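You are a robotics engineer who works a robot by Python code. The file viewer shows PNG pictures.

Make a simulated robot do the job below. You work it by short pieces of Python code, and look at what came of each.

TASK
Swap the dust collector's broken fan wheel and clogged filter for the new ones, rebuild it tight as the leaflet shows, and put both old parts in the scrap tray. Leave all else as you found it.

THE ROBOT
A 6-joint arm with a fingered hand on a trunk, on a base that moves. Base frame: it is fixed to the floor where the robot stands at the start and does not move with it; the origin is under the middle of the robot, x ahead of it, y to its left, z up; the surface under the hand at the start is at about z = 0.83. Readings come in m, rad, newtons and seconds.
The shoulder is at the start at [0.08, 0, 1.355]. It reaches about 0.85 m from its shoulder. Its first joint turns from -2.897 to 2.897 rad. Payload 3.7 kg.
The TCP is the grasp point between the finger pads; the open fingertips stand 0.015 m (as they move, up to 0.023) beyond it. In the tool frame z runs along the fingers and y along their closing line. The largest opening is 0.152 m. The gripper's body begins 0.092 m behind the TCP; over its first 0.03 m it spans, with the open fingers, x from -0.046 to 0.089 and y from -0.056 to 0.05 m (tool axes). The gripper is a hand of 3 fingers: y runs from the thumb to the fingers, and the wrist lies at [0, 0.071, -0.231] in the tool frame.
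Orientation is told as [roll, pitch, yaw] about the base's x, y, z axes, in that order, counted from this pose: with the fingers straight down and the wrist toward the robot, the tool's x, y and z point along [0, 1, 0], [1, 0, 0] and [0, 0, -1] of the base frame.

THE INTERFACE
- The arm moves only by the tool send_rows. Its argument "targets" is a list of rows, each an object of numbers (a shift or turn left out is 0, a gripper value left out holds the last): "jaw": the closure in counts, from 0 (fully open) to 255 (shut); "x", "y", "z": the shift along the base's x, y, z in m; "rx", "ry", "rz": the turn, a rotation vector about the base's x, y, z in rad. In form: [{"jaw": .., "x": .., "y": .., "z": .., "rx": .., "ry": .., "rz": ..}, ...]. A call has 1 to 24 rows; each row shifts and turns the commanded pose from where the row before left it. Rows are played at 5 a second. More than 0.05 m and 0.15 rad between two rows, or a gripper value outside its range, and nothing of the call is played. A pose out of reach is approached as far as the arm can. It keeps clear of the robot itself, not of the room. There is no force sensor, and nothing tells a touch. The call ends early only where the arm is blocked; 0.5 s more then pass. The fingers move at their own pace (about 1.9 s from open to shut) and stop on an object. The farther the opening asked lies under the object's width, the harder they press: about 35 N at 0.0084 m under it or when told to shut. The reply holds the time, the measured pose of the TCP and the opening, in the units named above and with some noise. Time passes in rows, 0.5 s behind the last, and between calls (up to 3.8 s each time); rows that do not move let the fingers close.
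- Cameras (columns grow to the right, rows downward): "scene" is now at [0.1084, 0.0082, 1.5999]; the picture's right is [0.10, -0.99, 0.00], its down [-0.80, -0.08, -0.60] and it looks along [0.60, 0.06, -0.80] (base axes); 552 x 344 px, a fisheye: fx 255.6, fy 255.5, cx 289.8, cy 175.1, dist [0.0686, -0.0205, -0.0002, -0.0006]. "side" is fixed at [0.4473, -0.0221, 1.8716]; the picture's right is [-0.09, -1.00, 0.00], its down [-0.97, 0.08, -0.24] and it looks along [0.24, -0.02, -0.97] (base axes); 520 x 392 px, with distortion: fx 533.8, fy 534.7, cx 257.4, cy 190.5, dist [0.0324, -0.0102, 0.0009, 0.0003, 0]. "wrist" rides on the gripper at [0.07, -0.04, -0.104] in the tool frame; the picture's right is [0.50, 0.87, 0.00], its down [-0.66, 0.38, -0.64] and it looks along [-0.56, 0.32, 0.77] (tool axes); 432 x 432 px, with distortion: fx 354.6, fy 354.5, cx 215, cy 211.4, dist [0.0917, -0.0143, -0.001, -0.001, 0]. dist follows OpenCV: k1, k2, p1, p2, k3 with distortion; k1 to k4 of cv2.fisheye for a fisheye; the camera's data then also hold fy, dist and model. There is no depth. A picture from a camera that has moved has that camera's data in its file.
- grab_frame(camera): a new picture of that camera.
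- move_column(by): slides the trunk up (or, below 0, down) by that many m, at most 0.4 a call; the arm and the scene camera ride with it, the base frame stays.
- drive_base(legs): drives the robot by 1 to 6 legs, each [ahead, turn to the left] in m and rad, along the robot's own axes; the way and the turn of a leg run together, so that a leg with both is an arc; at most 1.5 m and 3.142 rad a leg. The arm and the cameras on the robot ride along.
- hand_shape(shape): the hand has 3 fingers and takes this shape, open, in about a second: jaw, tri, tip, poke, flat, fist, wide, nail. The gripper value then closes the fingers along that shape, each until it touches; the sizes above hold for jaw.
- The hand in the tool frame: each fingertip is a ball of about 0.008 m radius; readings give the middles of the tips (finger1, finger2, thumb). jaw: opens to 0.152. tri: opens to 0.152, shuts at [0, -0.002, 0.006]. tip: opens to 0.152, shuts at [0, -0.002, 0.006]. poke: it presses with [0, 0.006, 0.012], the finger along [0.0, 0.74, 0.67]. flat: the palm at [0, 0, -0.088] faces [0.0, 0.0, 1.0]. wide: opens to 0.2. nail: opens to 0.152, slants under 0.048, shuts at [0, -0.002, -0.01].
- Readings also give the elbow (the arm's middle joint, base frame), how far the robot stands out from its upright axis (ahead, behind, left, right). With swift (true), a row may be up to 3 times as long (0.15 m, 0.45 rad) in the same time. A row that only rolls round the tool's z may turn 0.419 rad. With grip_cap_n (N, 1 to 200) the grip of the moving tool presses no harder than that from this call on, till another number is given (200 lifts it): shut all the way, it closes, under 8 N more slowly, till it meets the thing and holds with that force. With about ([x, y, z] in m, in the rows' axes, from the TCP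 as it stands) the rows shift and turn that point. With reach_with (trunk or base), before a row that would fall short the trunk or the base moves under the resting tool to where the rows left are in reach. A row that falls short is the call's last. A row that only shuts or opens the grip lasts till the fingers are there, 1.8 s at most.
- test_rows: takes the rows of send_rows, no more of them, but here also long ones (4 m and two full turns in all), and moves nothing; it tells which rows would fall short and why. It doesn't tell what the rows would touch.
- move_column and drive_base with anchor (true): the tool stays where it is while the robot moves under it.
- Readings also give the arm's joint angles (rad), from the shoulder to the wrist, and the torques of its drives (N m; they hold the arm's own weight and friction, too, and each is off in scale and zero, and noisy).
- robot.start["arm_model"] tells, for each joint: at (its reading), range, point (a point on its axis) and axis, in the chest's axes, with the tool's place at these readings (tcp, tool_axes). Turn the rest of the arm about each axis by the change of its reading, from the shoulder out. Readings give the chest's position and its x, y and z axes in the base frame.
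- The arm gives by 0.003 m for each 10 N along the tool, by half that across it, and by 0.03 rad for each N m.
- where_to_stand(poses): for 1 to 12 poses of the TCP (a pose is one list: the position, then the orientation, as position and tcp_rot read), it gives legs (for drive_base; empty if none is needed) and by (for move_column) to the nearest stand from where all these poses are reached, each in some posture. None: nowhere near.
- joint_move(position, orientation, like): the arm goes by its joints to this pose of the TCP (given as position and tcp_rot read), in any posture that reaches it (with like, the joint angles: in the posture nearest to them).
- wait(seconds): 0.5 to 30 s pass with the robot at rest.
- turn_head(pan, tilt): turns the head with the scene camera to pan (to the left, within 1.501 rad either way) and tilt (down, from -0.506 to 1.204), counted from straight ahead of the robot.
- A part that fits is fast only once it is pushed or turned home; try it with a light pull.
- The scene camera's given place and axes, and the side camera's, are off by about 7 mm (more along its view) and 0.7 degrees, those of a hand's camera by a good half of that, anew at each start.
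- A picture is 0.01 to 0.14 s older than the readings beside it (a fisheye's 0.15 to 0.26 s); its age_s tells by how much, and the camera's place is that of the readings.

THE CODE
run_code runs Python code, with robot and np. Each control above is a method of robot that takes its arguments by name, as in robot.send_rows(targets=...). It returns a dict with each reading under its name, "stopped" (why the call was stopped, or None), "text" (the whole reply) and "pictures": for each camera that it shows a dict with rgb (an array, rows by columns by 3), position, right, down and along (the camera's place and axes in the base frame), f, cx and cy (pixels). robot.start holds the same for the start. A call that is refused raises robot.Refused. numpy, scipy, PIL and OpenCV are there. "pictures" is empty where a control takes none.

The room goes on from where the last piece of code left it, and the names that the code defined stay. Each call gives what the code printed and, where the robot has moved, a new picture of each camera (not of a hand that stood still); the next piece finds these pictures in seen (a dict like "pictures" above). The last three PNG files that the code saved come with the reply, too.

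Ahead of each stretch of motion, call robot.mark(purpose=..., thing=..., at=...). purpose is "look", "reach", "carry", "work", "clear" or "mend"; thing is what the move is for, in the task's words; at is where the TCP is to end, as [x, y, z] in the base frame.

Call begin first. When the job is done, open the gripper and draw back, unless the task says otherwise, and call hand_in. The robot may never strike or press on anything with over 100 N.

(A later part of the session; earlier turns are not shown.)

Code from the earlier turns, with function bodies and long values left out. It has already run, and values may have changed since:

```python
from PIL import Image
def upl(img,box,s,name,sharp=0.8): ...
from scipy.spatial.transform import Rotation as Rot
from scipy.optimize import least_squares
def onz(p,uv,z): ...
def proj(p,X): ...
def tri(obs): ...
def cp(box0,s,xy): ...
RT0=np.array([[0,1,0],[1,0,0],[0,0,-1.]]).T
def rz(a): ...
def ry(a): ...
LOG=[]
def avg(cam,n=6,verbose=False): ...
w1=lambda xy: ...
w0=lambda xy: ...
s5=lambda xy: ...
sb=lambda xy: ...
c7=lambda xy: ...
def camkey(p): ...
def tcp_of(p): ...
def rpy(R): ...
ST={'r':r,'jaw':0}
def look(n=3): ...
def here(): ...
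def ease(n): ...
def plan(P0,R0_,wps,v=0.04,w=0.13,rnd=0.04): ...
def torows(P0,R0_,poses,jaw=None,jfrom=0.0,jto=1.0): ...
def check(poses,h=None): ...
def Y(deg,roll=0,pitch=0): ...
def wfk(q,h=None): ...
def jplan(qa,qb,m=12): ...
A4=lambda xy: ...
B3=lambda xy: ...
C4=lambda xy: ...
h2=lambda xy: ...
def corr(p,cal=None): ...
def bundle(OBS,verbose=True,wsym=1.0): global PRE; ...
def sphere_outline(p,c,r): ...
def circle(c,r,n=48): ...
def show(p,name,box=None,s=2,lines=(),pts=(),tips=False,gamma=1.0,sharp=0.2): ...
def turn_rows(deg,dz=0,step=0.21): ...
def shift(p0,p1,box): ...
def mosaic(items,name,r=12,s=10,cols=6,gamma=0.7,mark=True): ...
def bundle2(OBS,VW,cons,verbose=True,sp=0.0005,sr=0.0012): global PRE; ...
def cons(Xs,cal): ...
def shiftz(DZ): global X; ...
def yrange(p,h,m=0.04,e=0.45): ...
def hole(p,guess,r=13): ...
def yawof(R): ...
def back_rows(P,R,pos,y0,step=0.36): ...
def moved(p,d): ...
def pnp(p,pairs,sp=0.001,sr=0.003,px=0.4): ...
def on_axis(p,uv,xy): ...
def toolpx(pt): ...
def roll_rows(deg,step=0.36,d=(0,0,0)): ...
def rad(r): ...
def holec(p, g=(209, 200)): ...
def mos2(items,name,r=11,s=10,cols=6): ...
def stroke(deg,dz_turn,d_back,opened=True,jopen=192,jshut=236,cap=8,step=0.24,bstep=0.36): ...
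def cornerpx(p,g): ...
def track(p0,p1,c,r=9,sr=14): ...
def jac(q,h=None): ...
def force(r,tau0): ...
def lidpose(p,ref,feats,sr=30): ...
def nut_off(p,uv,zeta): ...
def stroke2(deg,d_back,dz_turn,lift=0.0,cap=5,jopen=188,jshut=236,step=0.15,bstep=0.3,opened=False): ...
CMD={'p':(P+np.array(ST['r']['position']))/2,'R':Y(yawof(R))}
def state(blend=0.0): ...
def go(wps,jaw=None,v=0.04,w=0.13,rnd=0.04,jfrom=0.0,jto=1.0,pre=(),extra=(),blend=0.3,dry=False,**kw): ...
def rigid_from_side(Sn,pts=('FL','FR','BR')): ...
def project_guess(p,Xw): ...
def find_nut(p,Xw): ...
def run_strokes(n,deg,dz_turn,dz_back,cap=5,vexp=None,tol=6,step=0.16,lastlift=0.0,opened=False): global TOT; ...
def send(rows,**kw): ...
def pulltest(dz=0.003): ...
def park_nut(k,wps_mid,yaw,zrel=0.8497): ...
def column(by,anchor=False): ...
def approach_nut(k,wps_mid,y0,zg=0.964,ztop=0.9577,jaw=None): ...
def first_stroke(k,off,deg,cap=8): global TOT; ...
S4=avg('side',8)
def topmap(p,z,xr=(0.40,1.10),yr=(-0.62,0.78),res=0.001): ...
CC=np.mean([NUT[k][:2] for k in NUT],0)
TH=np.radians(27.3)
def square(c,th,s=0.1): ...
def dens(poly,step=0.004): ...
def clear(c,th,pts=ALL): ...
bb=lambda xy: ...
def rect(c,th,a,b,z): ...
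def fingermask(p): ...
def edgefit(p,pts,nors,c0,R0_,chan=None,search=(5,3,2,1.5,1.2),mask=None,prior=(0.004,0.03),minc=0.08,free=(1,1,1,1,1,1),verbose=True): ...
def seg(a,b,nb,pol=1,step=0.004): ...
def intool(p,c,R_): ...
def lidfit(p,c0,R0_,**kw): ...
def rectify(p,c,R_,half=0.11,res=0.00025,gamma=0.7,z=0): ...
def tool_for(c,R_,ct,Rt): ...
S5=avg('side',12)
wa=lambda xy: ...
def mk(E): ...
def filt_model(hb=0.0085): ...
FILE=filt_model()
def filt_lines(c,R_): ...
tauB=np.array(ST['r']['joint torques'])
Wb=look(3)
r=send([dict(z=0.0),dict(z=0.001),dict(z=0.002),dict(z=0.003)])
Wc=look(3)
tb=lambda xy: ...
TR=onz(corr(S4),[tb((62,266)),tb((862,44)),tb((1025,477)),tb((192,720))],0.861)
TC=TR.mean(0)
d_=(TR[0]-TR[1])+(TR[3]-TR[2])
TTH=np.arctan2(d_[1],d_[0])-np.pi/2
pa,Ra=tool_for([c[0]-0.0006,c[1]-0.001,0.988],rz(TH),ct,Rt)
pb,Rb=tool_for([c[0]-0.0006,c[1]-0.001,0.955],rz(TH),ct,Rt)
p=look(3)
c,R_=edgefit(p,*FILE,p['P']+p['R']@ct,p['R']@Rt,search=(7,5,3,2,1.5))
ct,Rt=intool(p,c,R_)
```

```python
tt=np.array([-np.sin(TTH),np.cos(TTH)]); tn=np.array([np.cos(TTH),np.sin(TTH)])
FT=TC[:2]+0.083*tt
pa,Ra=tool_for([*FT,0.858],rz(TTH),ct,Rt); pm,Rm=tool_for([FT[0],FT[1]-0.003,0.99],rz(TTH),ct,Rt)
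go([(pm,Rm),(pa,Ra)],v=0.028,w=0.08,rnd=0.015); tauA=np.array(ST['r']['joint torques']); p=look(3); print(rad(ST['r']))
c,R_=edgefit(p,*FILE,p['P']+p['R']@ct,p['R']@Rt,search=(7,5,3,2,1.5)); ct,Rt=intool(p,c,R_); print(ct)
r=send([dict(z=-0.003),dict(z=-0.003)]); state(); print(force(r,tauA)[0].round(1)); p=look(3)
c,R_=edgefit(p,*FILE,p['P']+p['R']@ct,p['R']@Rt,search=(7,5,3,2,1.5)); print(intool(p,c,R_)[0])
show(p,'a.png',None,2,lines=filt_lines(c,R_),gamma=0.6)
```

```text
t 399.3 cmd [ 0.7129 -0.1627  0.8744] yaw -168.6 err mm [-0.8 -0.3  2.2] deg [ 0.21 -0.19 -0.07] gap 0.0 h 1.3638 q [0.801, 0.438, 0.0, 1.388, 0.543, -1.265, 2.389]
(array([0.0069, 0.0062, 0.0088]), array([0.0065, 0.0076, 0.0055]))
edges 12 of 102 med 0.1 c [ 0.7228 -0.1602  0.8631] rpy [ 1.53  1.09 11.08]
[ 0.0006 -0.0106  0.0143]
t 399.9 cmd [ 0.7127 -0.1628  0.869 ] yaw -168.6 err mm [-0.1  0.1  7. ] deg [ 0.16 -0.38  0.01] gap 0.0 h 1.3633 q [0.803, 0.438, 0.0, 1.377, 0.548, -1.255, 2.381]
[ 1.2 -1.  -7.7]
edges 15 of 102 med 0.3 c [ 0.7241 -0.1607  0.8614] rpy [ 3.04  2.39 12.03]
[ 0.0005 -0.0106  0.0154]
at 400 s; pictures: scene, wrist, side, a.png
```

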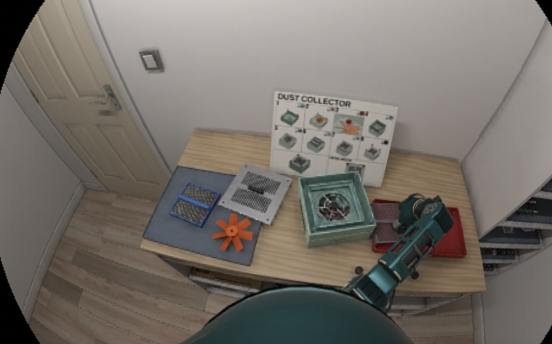

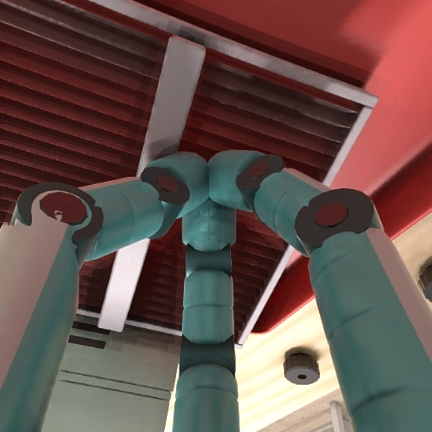

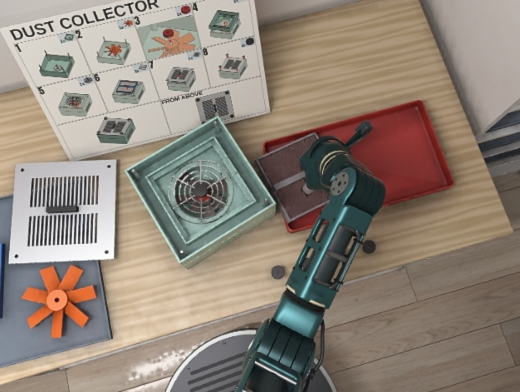

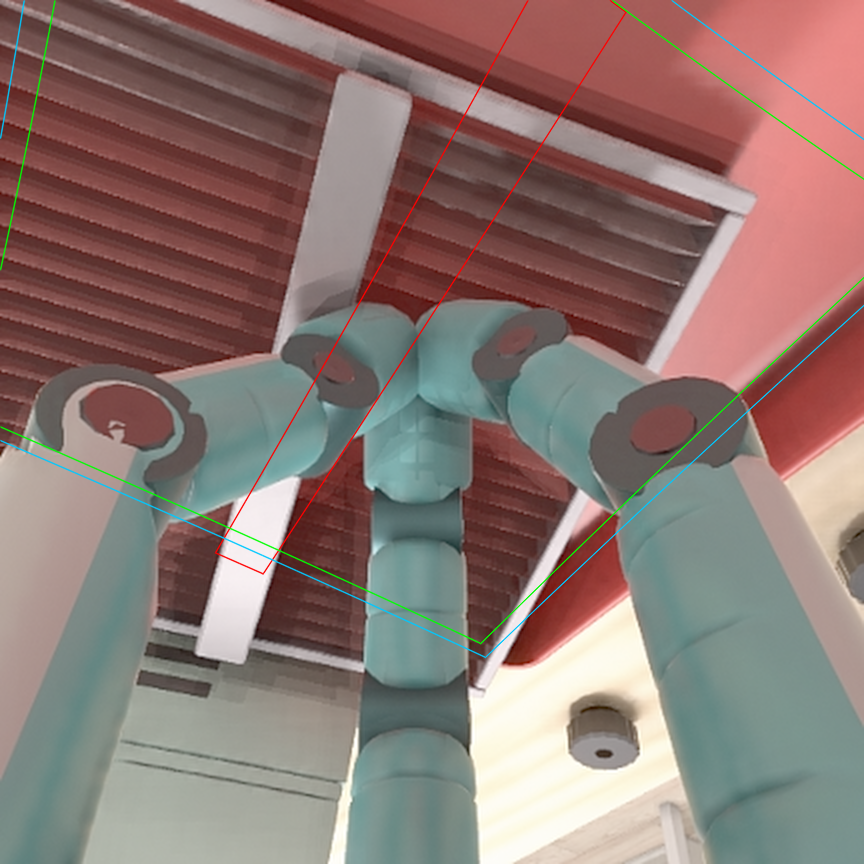

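```python
robot.mark(purpose='mend',thing='clogged filter: slide it flat into the scrap tray',at=[0.72,-0.19,0.875])
r=send([dict(z=0.005),dict(z=0.005)]); state(); print(force(r,tauA)[0].round(1)); p=look(4)
S6=avg('side',6)
# start from picked corners
h2=lambda xy:cp((0,0),2,xy)
pq=LOG[-2]; pc=corr(pq)
obj=np.array([(-0.07,-0.07,0),(-0.07,0.07,0),(0.006,-0.066,0.0085),(-0.006,-0.066,0.0085),(0.006,0.066,0.0085),(-0.006,0.066,0.0085)])
img=np.array([h2((757,193)),h2((480,698)),h2((340,72)),h2((412,97)),h2((195,655)),h2((243,663))])
f=lambda x:(proj(pc,x[:3]+obj@Rot.from_rotvec(x[3:]).as_matrix().T)-img).ravel()
so=least_squares(f,[0.72,-0.14,0.86,0,0,0.35],x_scale=0.01); print(so.x,so.fun.round(1))
c,R_=edgefit(pq,*FILE,so.x[:3],Rot.from_rotvec(so.x[3:]).as_matrix())
c,R_=edgefit(p,*FILE,c,R_)
show(p,'a.png',None,2,lines=filt_lines(c,R_),gamma=0.6)
show(S6,'b.png',(230,100,400,260),6,lines=filt_lines(c,R_)+[np.vstack([TR,TR[:1]])])
cs=c+np.array([[.07,.07,0],[.07,-.07,0],[-.07,.07,0],[-.07,-.07,0]])@R_.T; print(cs, (cs[:,:2]-TC[:2])@tn,(cs[:,:2]-TC[:2])@tt)
print(track(S4,S6,(440,110),r=12),track(S5,S6,(187,262),r=6))
```

```text
t 400.8 cmd [ 0.7127 -0.1628  0.879 ] yaw -168.6 err mm [-0.7  1.2 -1.4] deg [ 0.14  0.07 -0.12] gap 0.0 h 1.3632 q [0.799, 0.435, 0.0, 1.4, 0.538, -1.274, 2.396]
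[-1.8  1.   6.9]
[ 0.7253 -0.1339  0.863   0.202  -0.0136  0.4006] [-0.2 -0.1  0.7 -0.  -0.4 -0.8  0.5  1.  -0.9 -0.6  0.4  0.3]
edges 100 of 112 med 0.2 c [ 0.7253 -0.1341  0.8637] rpy [10.65 -2.78 22.81]
edges 97 of 107 med 0.19 c [ 0.7251 -0.1332  0.8635] rpy [10.67 -2.82 22.74]
[[ 0.7624 -0.043   0.8799]
 [ 0.8167 -0.1694  0.854 ]
 [ 0.6334 -0.0971  0.873 ]
 [ 0.6878 -0.2235  0.8471]] [ 0.0631  0.0918 -0.0739 -0.0453] [0.1909 0.0563 0.1631 0.0285]
(array([440.0521, 110.0027]), np.float32(0.9951175)) (array([186.0678, 261.9626]), np.float32(0.96321905))
at 401 s; pictures: scene, wrist, side, a.png, b.png
```

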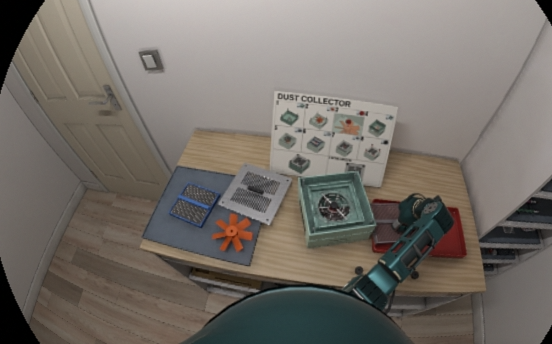

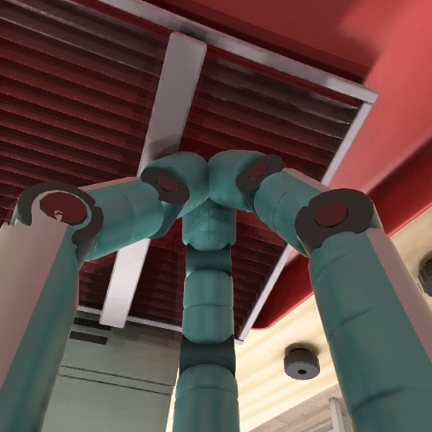

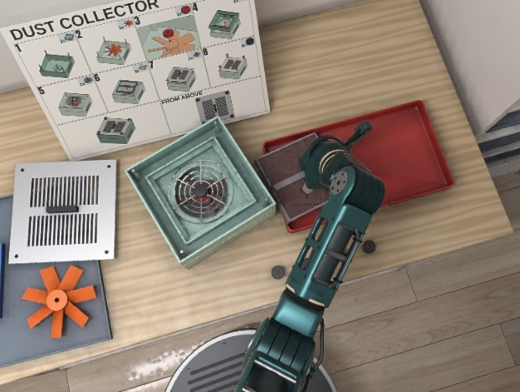

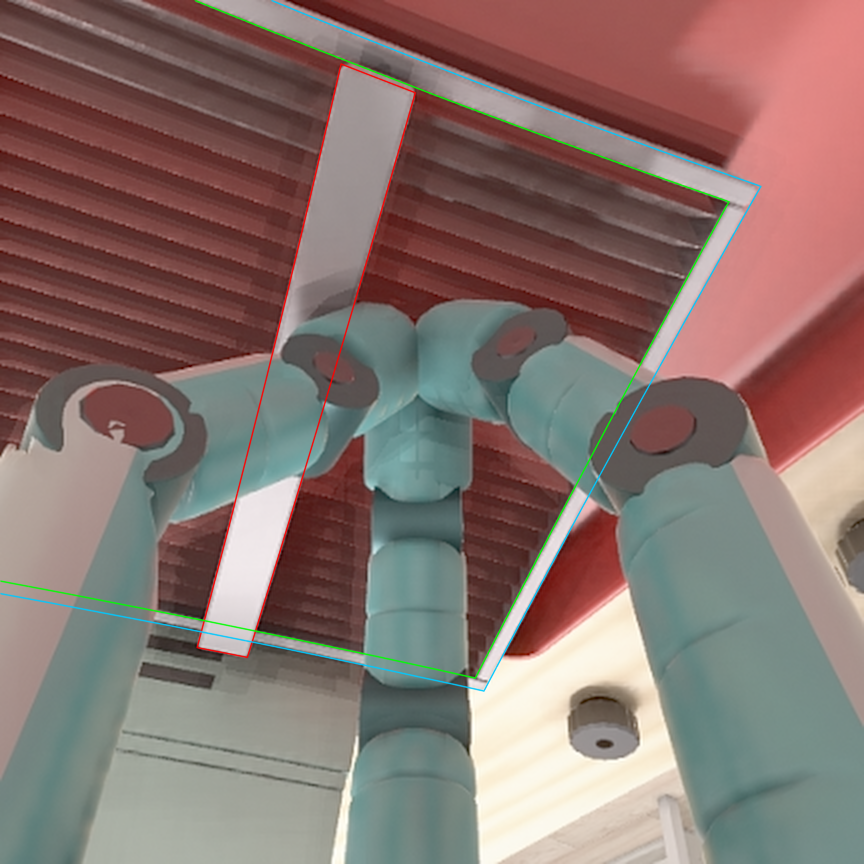

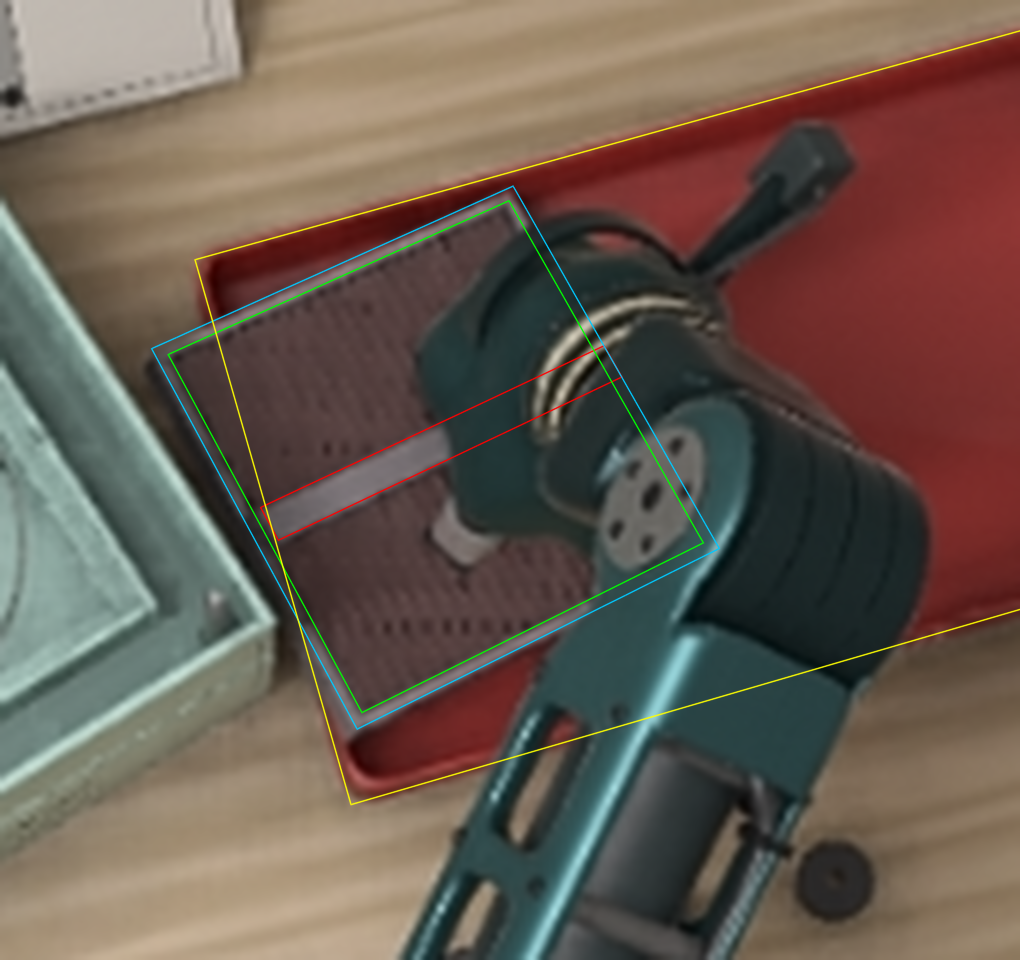

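```python
OF=(c.copy(),R_.copy())
GR=rz(np.pi)@RT0   # tool axes in the filter's frame
def bar_pose(c,R_,zeta,yoff=0.0055,along=0.0,GRm=None):
    Rt_=R_@(GR if GRm is None else GRm)
    return c+R_@np.array([0,along,0])+Rt_@np.array([0,yoff,-zeta]),Rt_
pa,Ra=bar_pose(*OF,0.032); pg,Rg=bar_pose(*OF,0.0165); print(pa,np.degrees(rpy(Ra)),check([(pa,Ra),(pg,Rg)]))
go([(CMD['p']+[0,0.002,0.016],CMD['R']),(pa,Ra)],jaw=208,jfrom=0.2,v=0.015,w=0.07,rnd=0.01)
p=look(4); c,R_=edgefit(p,*FILE,*OF); ct,Rt=intool(p,c,R_); print(ct,Rot.from_matrix(Rt@GR).as_rotvec(degrees=True),rad(ST['r']))
show(p,'a.png',None,2,lines=filt_lines(c,R_),gamma=0.6,tips=True)
```

```text
[ 0.7209 -0.1414  0.8947] [ -10.6654    2.8211 -157.2569] ##
t 402.7 cmd [ 0.7209 -0.1414  0.8946] yaw -157.3 err mm [-0.3  1.3 -1.2] deg [-0.02 -0.04 -0.18] gap 0.0277 h 1.3634 q [0.806, 0.578, 0.0, 1.201, 0.693, -1.443, 2.286]
edges 125 of 134 med 0.2 c [ 0.7247 -0.1323  0.8641] rpy [10.91 -2.59 22.8 ]
[ 0.0008 -0.0049  0.0304] [-0.2365 -0.3218 -0.1937] (array([0.022 , 0.0218, 0.0218]), array([0.006 , 0.0055, 0.006 ]))
at 403 s; pictures: scene, wrist, side, a.png
```

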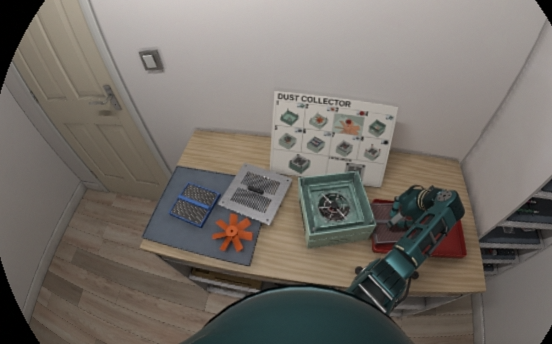

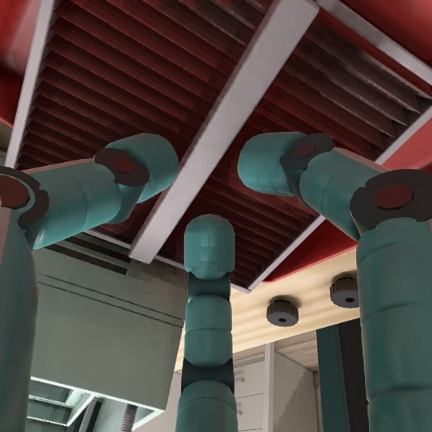

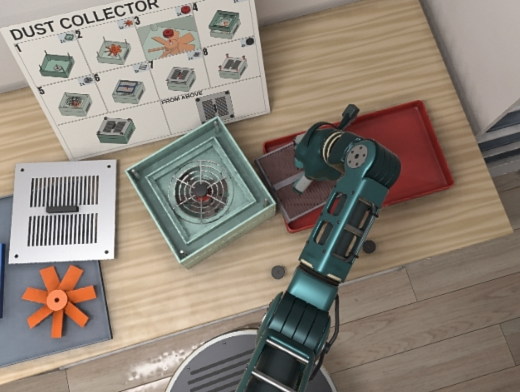

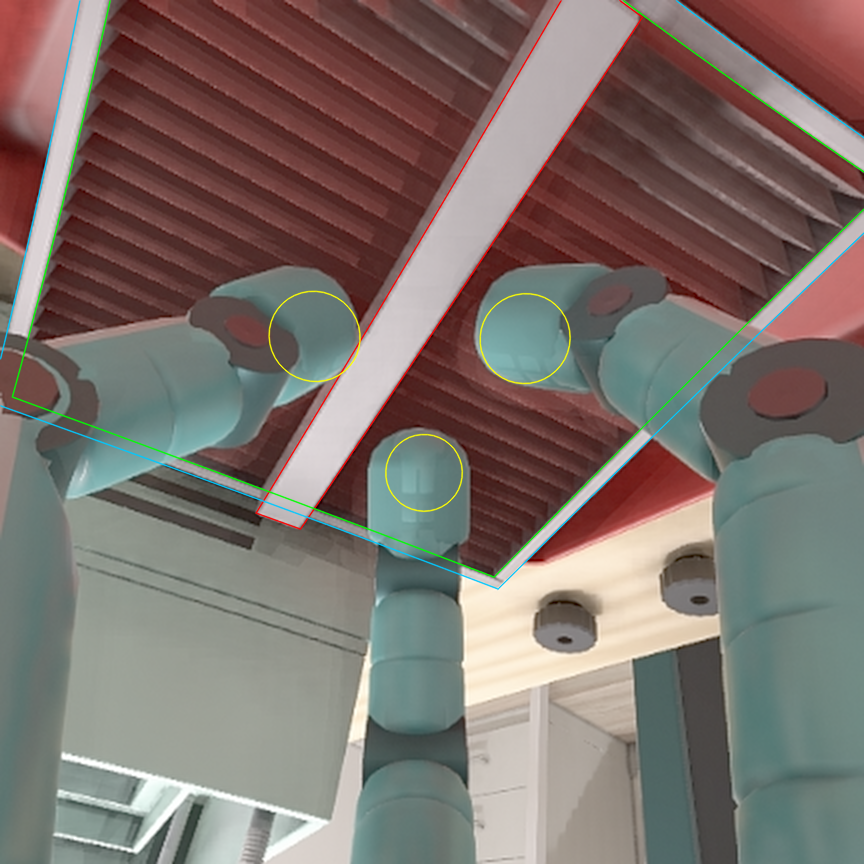

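```python
d=CMD['R']@np.array([0,0.0006,ct[2]-0.0160]); tauA=np.array(ST['r']['joint torques'])
go([(CMD['p']+d,CMD['R'])],v=0.007,blend=0); print(force(ST['r'],tauA)[0].round(1))
p=look(3); c,R_=edgefit(p,*FILE,c,R_); ct,Rt=intool(p,c,R_); print(ct)
r=send([dict(jaw=234),dict(z=0.0),dict(z=0.0)],grip_cap_n=6); state(); print(force(r,tauA)[0].round(1),rad(r))
p=look(3); c,R_=edgefit(p,*FILE,c,R_); ct,Rt=intool(p,c,R_); print(ct,Rot.from_matrix(Rt@GR).as_rotvec(degrees=True))
show(p,'a.png',(110,90,330,290),5,lines=filt_lines(c,R_),gamma=0.6,tips=True)
```

```text
t 404.0 cmd [ 0.7199 -0.1385  0.8801] yaw -157.3 err mm [-0.2  0.8  0.2] deg [-0.02 -0.09 -0.1 ] gap 0.028 h 1.3634 q [0.805, 0.569, 0.0, 1.166, 0.696, -1.408, 2.258]
[-0.  -0.3 -0.2]
edges 122 of 133 med 0.2 c [ 0.7241 -0.1329  0.8635] rpy [10.99 -2.67 22.85]
[ 0.0007 -0.0056  0.0167]
t 405.3 cmd [ 0.7199 -0.1385  0.8801] yaw -157.3 err mm [-0.1  0.5 -0.3] deg [-0.02 -0.09 -0.11] gap 0.0192 h 1.3634 q [0.806, 0.569, 0.0, 1.166, 0.698, -1.407, 2.258]
[-0.7 -0.   1.1] (array([0.0143, 0.0138, 0.0164]), array([0.0047, 0.0045, 0.0059]))
edges 105 of 121 med 0.2 c [ 0.7235 -0.1332  0.8636] rpy [11.39 -2.35 22.75]
[ 0.0003 -0.005   0.0161] [-0.5617 -0.7837 -0.0462]
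at 405 s; pictures: scene, wrist, side, a.png
```

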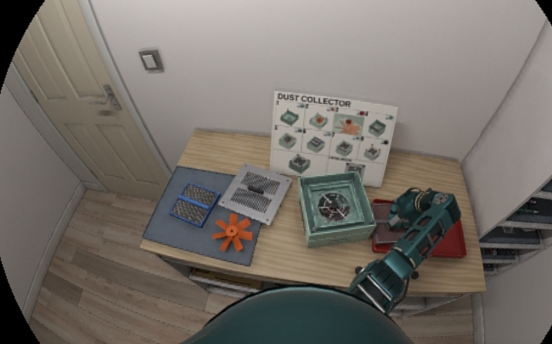

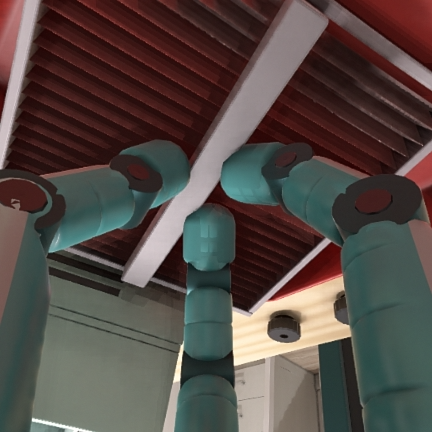

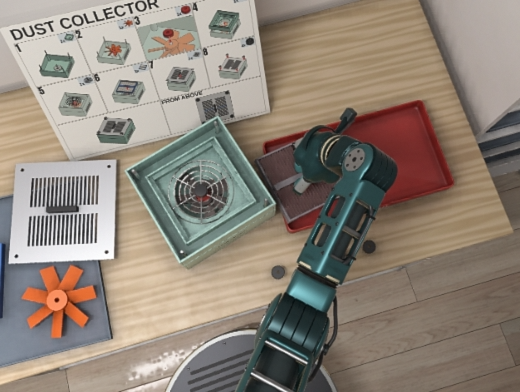

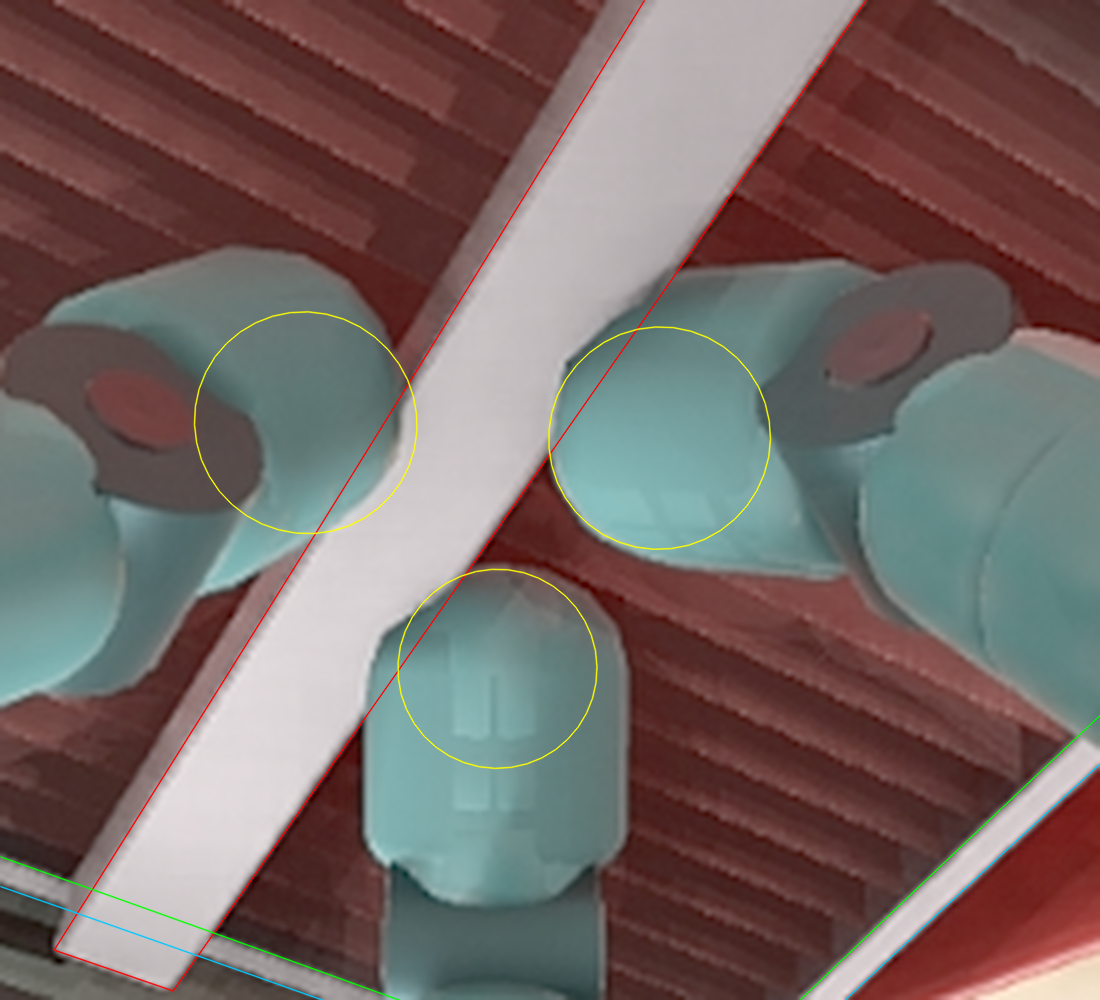

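```python
def filt_state(ct,Rt,lab=''):
    p=look(3); c,R_=edgefit(p,*FILE,p['P']+p['R']@ct,p['R']@Rt,search=(6,4,3,2,1.5)); ct,Rt=intool(p,c,R_)
    print(lab,'in tool',ct,Rot.from_matrix(Rt@GR).as_rotvec(degrees=True).round(2),rad(ST['r'])); return p,c,R_,ct,Rt
c1=c+[-0.002,-0.003,0.007]; R1=R_
R2=rz(TTH-np.radians(22.75))@R_; c2=np.array([*FT,c[2]+0.006])
w=[tool_for(c1,R1,ct,Rt),tool_for(c2,R2,ct,Rt),tool_for([*FT,0.856],rz(TTH),ct,Rt)]
go(w,v=0.012,w=0.06,rnd=0.004); p,c,R_,ct,Rt=filt_state(ct,Rt,'moved'); tauA=np.array(ST['r']['joint torques'])
for i in range(2):
    ST['r']=robot.wait(seconds=2.0); p,c,R_,ct,Rt=filt_state(ct,Rt,'held')
show(p,'a.png',None,2,lines=filt_lines(c,R_),gamma=0.6)
```

```text
t 408.0 cmd [ 0.7163 -0.1617  0.8721] yaw -168.8 err mm [-0.  -0.4 -0.3] deg [-0.1   0.28  0.04] gap 0.0185 h 1.3634 q [0.752, 0.461, 0.0, 1.351, 0.44, -1.26, 2.423]
edges 102 of 121 med 0.25 c [ 0.7216 -0.1623  0.8556] rpy [-0.67  0.34 11.31]
moved in tool [ 0.0004 -0.0048  0.0163] [-0.53 -0.19 -0.04] (array([0.0151, 0.0138, 0.0164]), array([0.0052, 0.0045, 0.0059]))
edges 103 of 121 med 0.29 c [ 0.7218 -0.162   0.8558] rpy [ 0.51  2.37 11.28]
held in tool [ 0.0001 -0.0049  0.0162] [-2.6  -1.34  0.  ] (array([0.0137, 0.014 , 0.0164]), array([0.005 , 0.0042, 0.0059]))
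edges 100 of 121 med 0.23 c [ 0.722  -0.1621  0.8558] rpy [-0.19  2.26 11.38]
held in tool [ 0.0002 -0.0052  0.0163] [-2.49 -0.64 -0.11] (array([0.0155, 0.0138, 0.0164]), array([0.004 , 0.0052, 0.0059]))
at 412 s; pictures: scene, wrist, side, a.png
```

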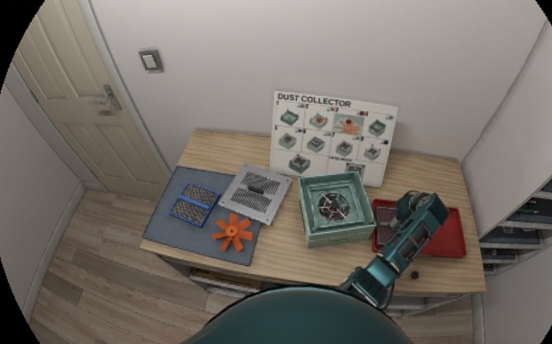

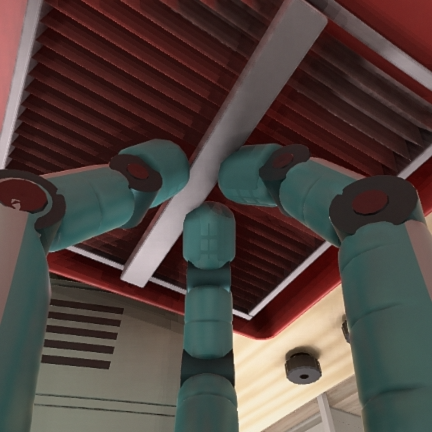

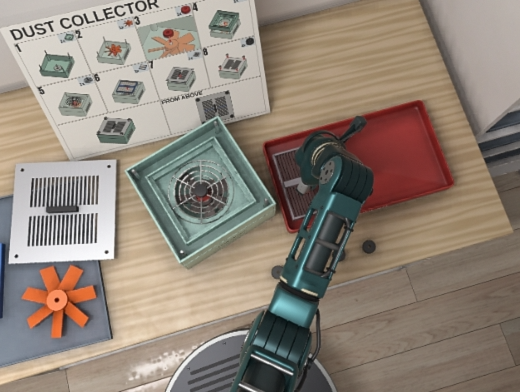

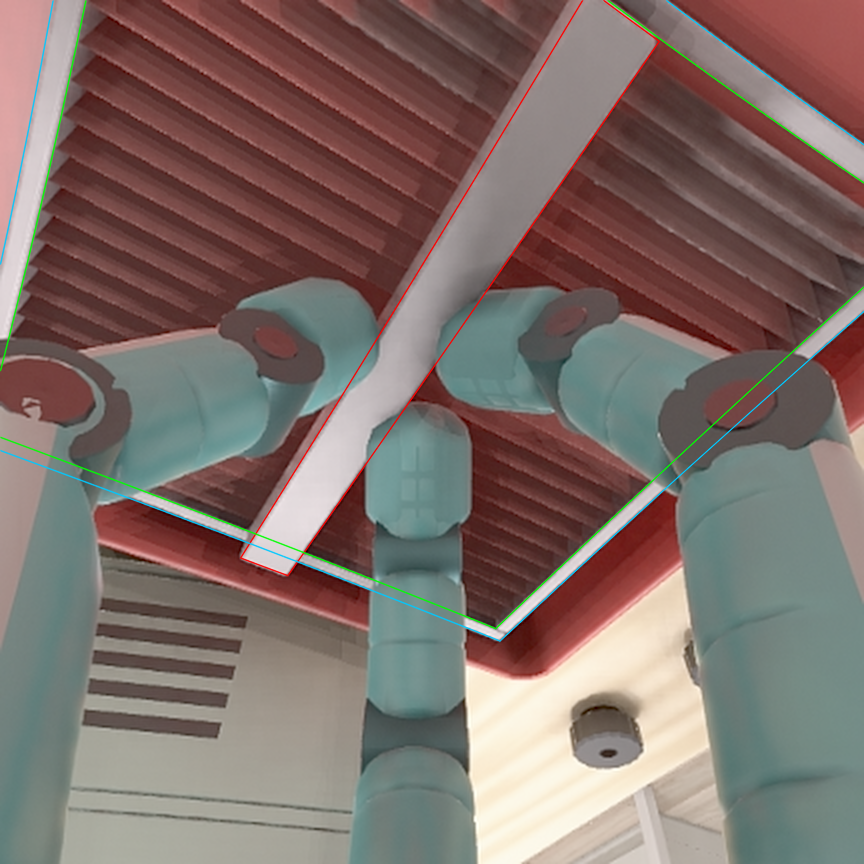

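```python
tauA=np.array(ST['r']['joint torques'])
r=send([dict(z=-0.003),dict(z=-0.003),dict(z=-0.0025)]); state(); print(force(r,tauA)[0].round(1)); p,c,R_,ct,Rt=filt_state(ct,Rt,'down')
robot.mark(purpose='clear',thing='clogged filter',at=[0.716,-0.162,0.9])
send([dict(jaw=205),dict(z=0.002)]); p,c,R_,ct,Rt=filt_state(ct,Rt,'released'); FILT_H=c[2]
S6=avg('side',14); C6=avg('scene',10)
im,s=rectify(S6,np.array([*CC,0.915]),rz(TH),gamma=0.8,half=0.12); im2,_=rectify(C6,np.array([*CC,0.915]),rz(TH),gamma=0.7,half=0.12)
Image.fromarray(np.hstack([im,im2])).save('a.png')
upl(S6['fl'],(160,150,245,235),13,'b.png',0.5)
```

```text
t 412.7 cmd [ 0.7163 -0.1618  0.8635] yaw -168.8 err mm [0.3 0.5 1.4] deg [-0.09  0.17  0.08] gap 0.0178 h 1.3634 q [0.752, 0.461, 0.0, 1.325, 0.445, -1.236, 2.41]
[ 1.6 -0.  -5.2]
edges 99 of 121 med 0.24 c [ 0.7209 -0.1599  0.8486] rpy [ 0.09 -0.09 11.42]
down in tool [ 0.0002 -0.0055  0.0163] [-0.15 -0.89 -0.15] (array([0.0155, 0.0138, 0.0164]), array([0.004 , 0.0052, 0.0059]))
edges 123 of 136 med 0.26 c [ 0.7207 -0.1599  0.8486] rpy [ 0.12 -0.23 11.46]
released in tool [ 0.0003 -0.006   0.0169] [ 0.06 -0.88 -0.22] (array([0.0219, 0.0224, 0.0229]), array([0.0051, 0.0058, 0.0048]))
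at 414 s; pictures: scene, wrist, side, a.png, b.png
```

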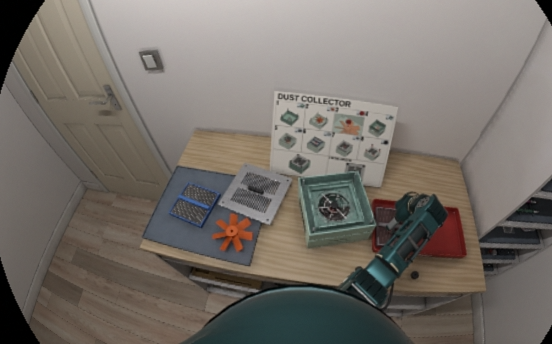

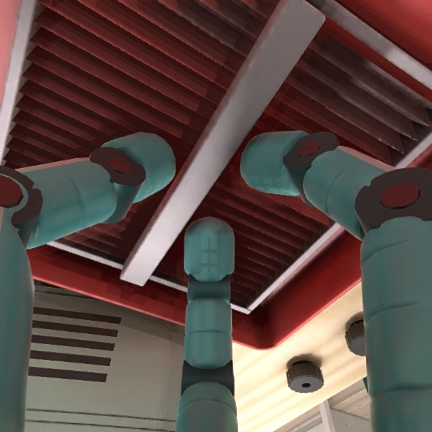

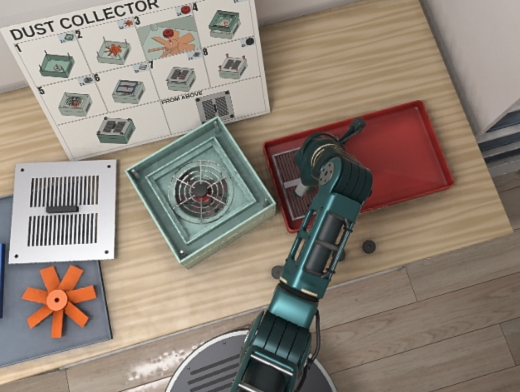

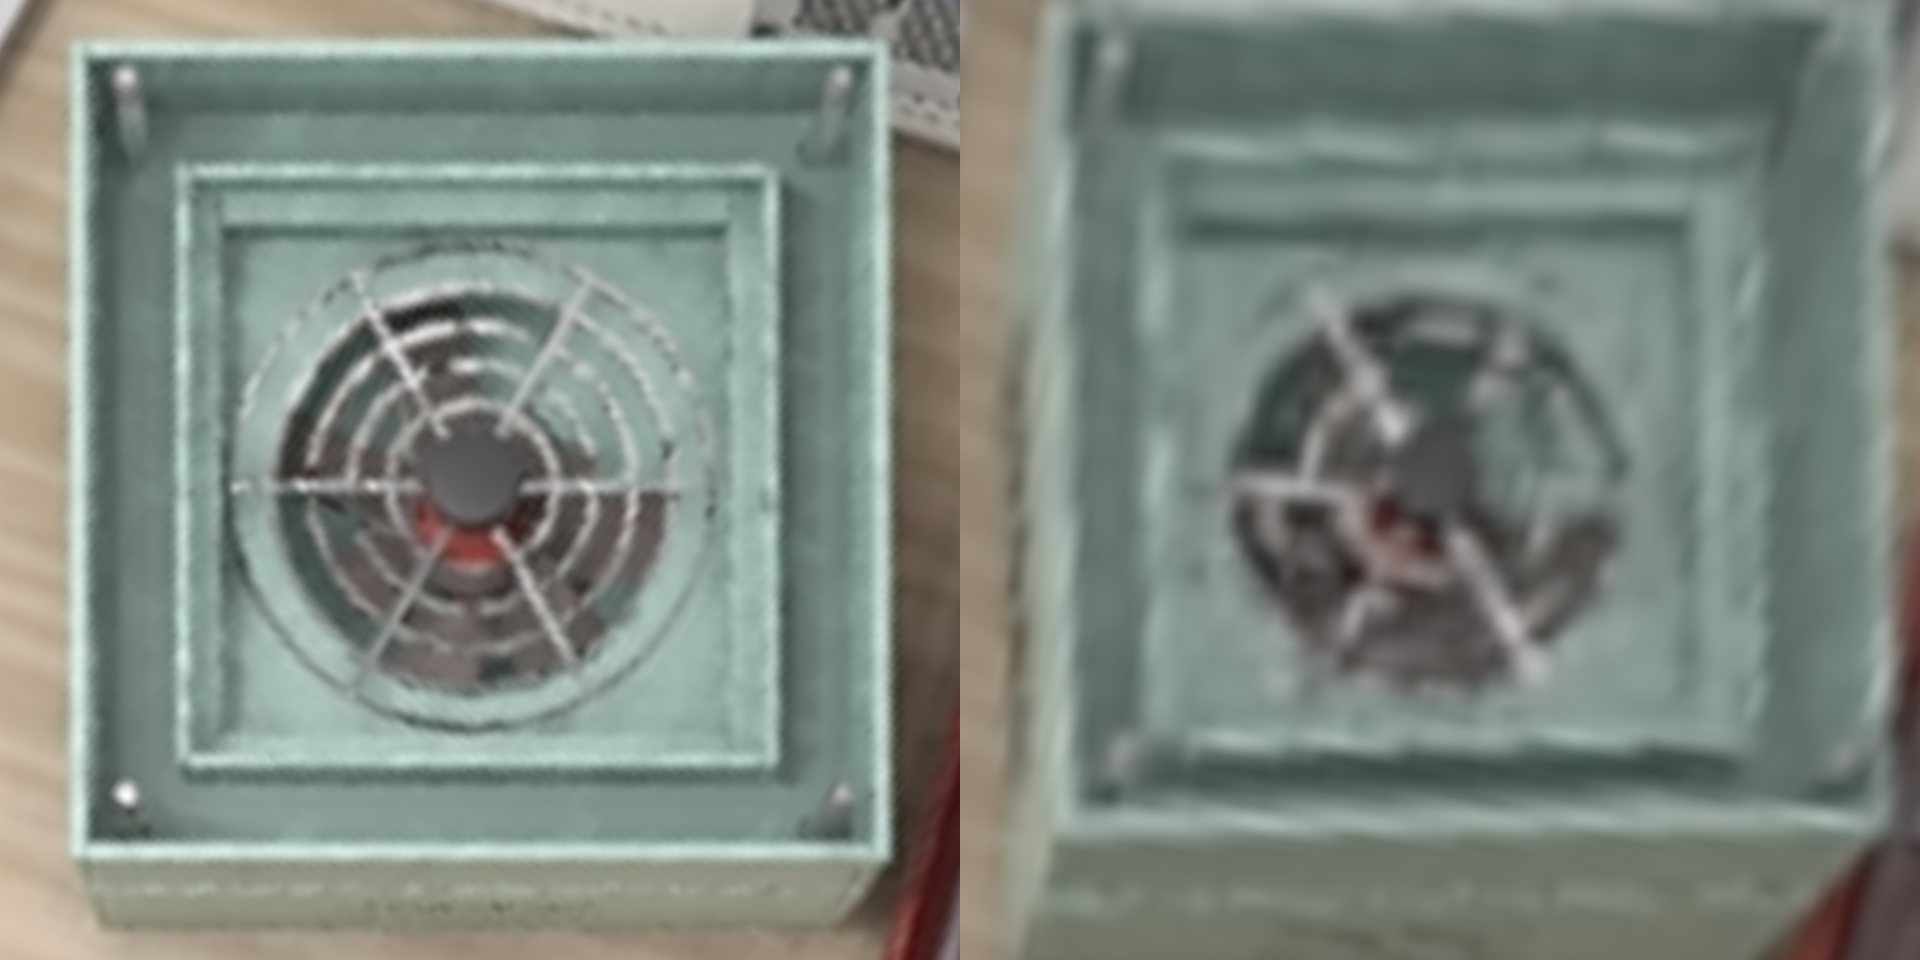

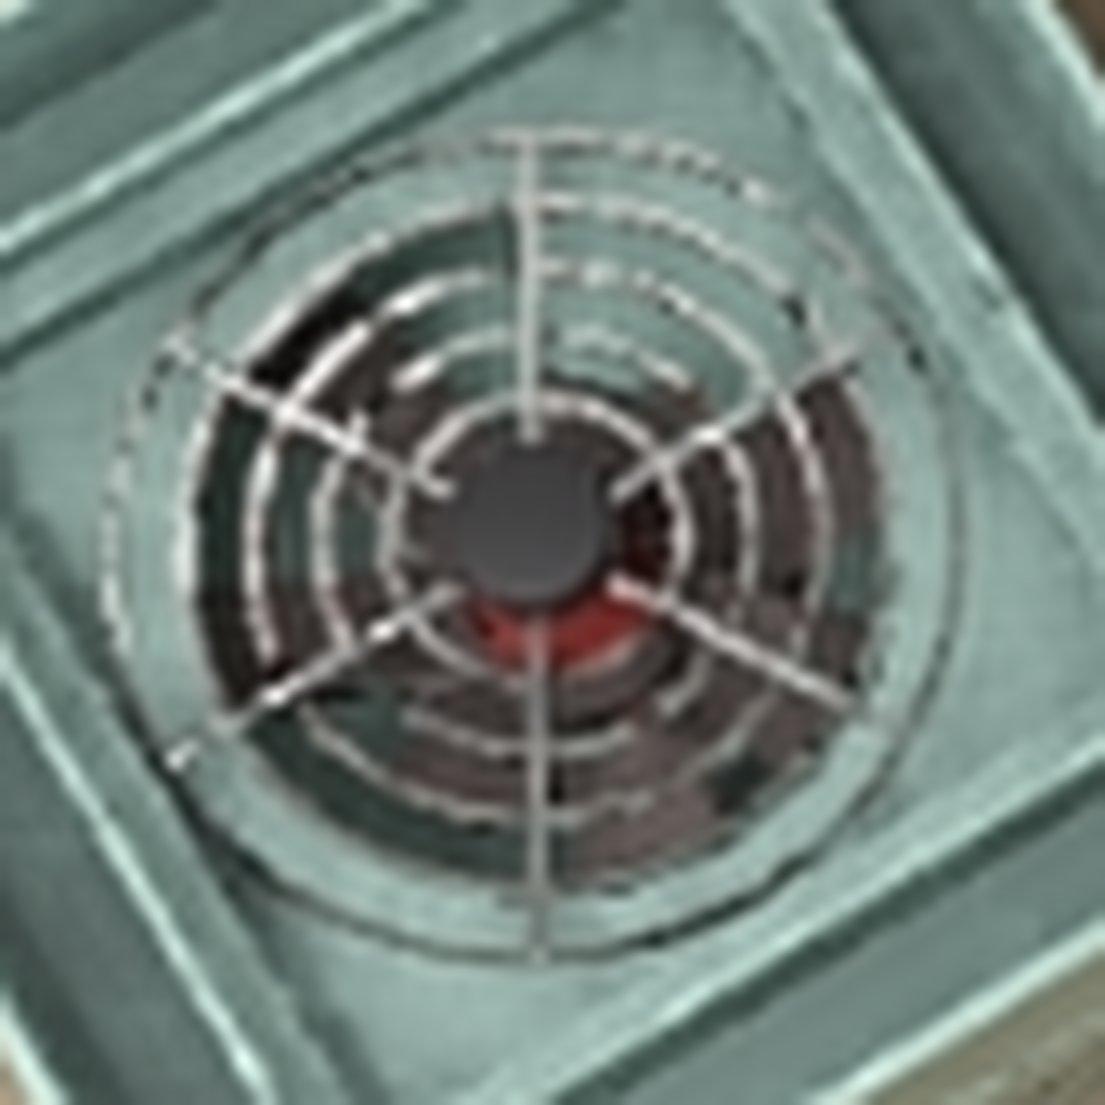

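```python
p0=CMD['p']; YG=-150
robot.mark(purpose='reach',thing='finger guard, by its knob',at=[float(CC[0]),float(CC[1]),0.925])
go([(p0+[0,0,0.05],Y(-168)),((0.712,-0.125,0.995),Y(-163)),((CC[0],CC[1]-0.01,0.998),Y(YG)),((CC[0],CC[1],0.955),Y(YG))],jaw=188,jfrom=0.3,rnd=0.025)
p=look(8); WGh=p
print(tri([(corr(S6),cp((160,150),13,(533,515))),(corr(C6),(333.5,205.5))]))
show(p,'a.png',None,3,lines=[rect(CC,TH,0.1,0.1,0.9405),rect(CC,TH,0.075,0.075,0.926),circle([*CC,0.912],0.06),circle([*CC,0.918],0.011)],gamma=0.8)
```

```text
t 417.0 cmd [0.6981 0.0613 0.955 ] yaw -150.0 err mm [-0.  -0.1 -0.8] deg [ 0.15 -0.04 -0.08] gap 0.0398 h 1.3634 q [0.295, 0.358, 0.0, 1.855, 0.354, -1.595, 2.7]
(array([0.7026, 0.0638, 0.903 ]), [array([-0., -0.]), array([0., 0.])])
at 417 s; pictures: scene, wrist, side, a.png
```

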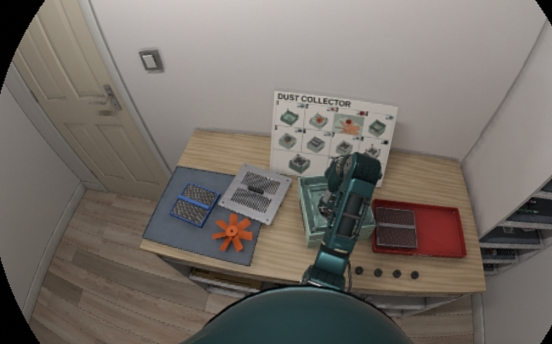

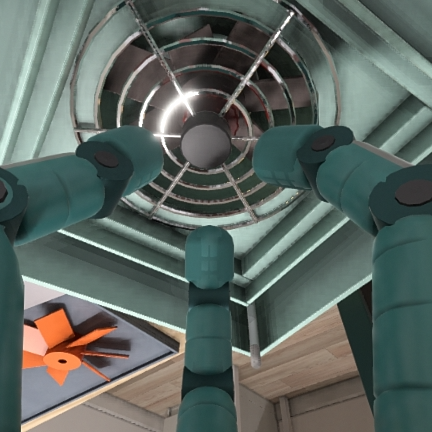

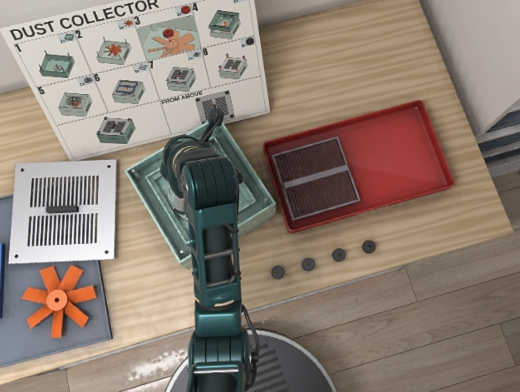

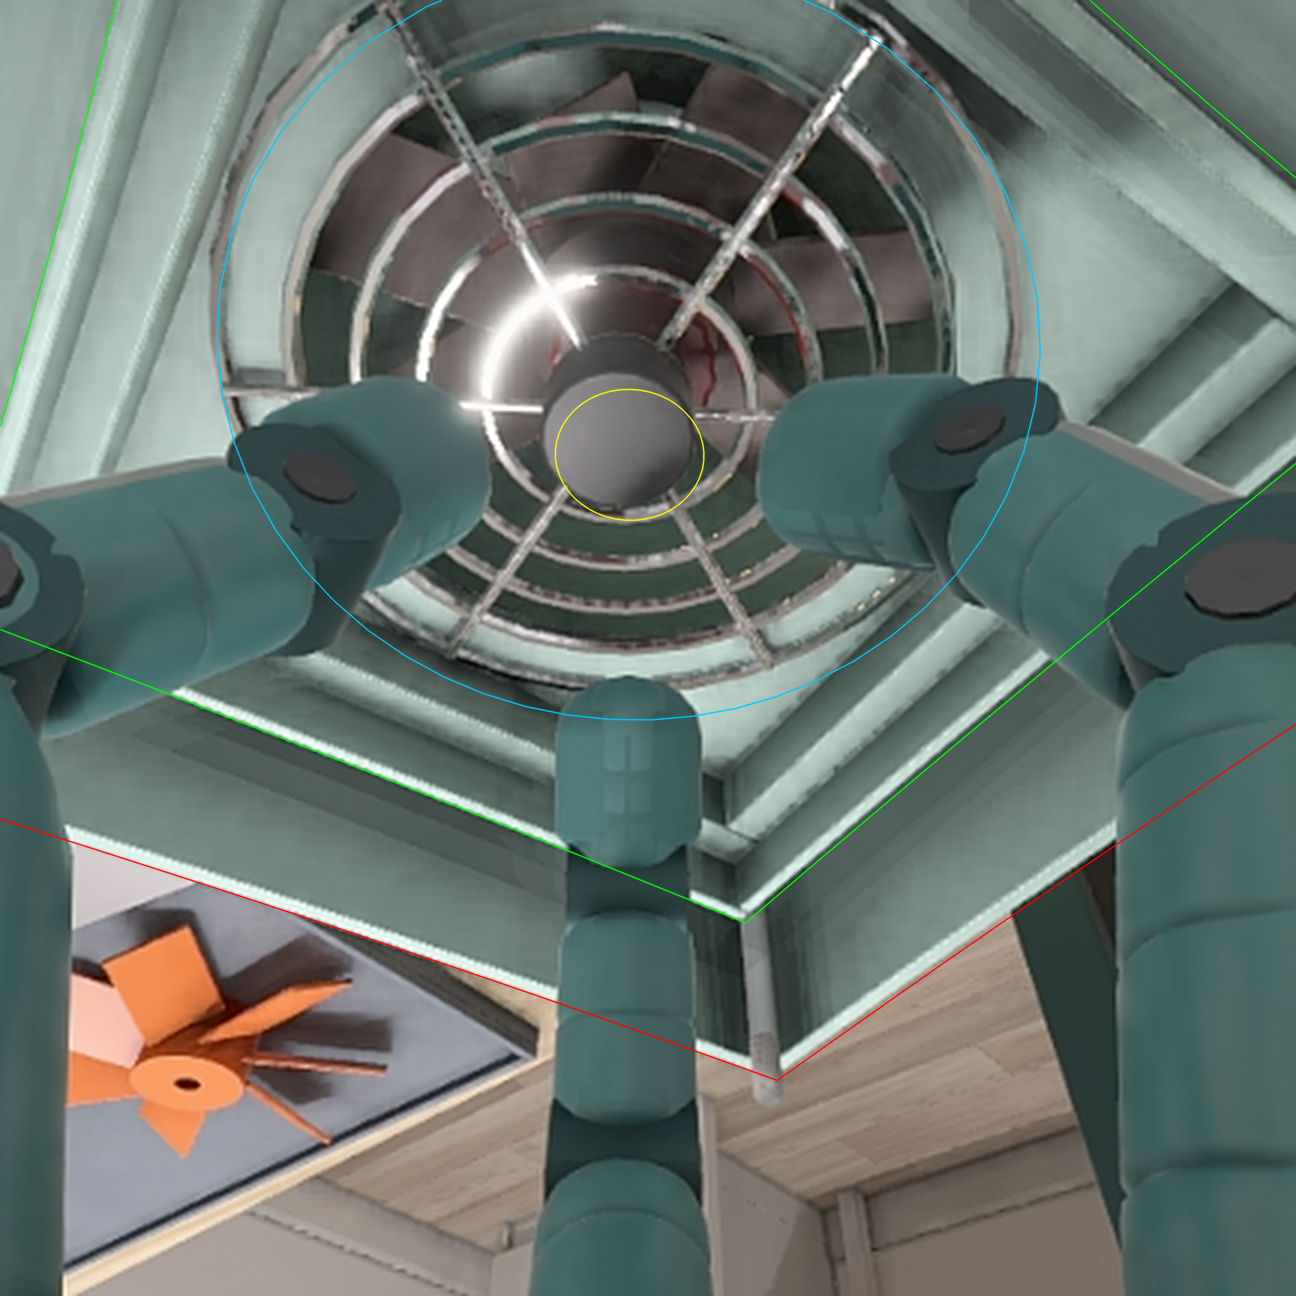

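```python
t3=lambda xy:cp((0,0),3,xy); sg=lambda xy:cp((160,150),13,xy)
KT,e=tri([(corr(p),t3((617,438))),(corr(S6),sg((533,515)))]); print('knob top',KT,e)
KS,e=tri([(corr(p),t3((619,412))),(corr(S6),sg((533,538)))]); print('spokes',KS,e)
print(on_axis(p,t3((617,438)),KS),on_axis(p,t3((617,397)),KS))
def ring_model(r,z,sign,pol=1,n=72):
    a=np.linspace(0,2*np.pi,n,endpoint=False); return [((r*np.cos(t),r*np.sin(t),z),np.r_[-np.sin(t),np.cos(t),0,sign*np.cos(t),sign*np.sin(t),0,pol]) for t in a]
def sq_model(h,z,sign,pol=1,lim=None,step=0.005):
    E=[]; l=lim or h-0.002
    for sg_ in (1,-1): E+=seg((sg_*h,-l,z),(sg_*h,l,z),(sign*sg_,0,0),pol,step)+seg((-l,sg_*h,z),(l,sg_*h,z),(0,sign*sg_,0),pol,step)
    return E
im,s=rectify(S6,np.array([*CC,0.9405]),rz(TH),gamma=1,half=0.12)
g=im.astype(float).mean(2)
for nm,prof in (('u',g[:,np.abs(s)<0.05].mean(1)),('v',g[np.abs(s)<0.05].mean(0))):
    from scipy.signal import find_peaks
    k,_=find_peaks(prof,prominence=12); print(nm,s[k])
show(p,'a.png',(190,200,330,380),7,gamma=0.8)
show(p,'b.png',(150,70,260,190),9,gamma=0.6,lines=[circle(KT,0.011)])
```

```text
knob top [0.6997 0.0626 0.9137] [array([-0.1,  0. ]), array([0., 0.])]
spokes [0.6989 0.0634 0.9036] [array([-0.8,  0.2]), array([0.2, 0. ])]
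[0.6987 0.0632 0.9116] [0.6989 0.0635 0.8983]
u [ 0.0982  0.0682  0.0575  0.04    0.0295  0.0202 -0.0083 -0.0615 -0.0745 -0.0973 -0.1065]
v [ 0.099   0.0735  0.066   0.0527  0.0217 -0.0463 -0.0695 -0.0965]
at 417 s; pictures: a.png, b.png
```

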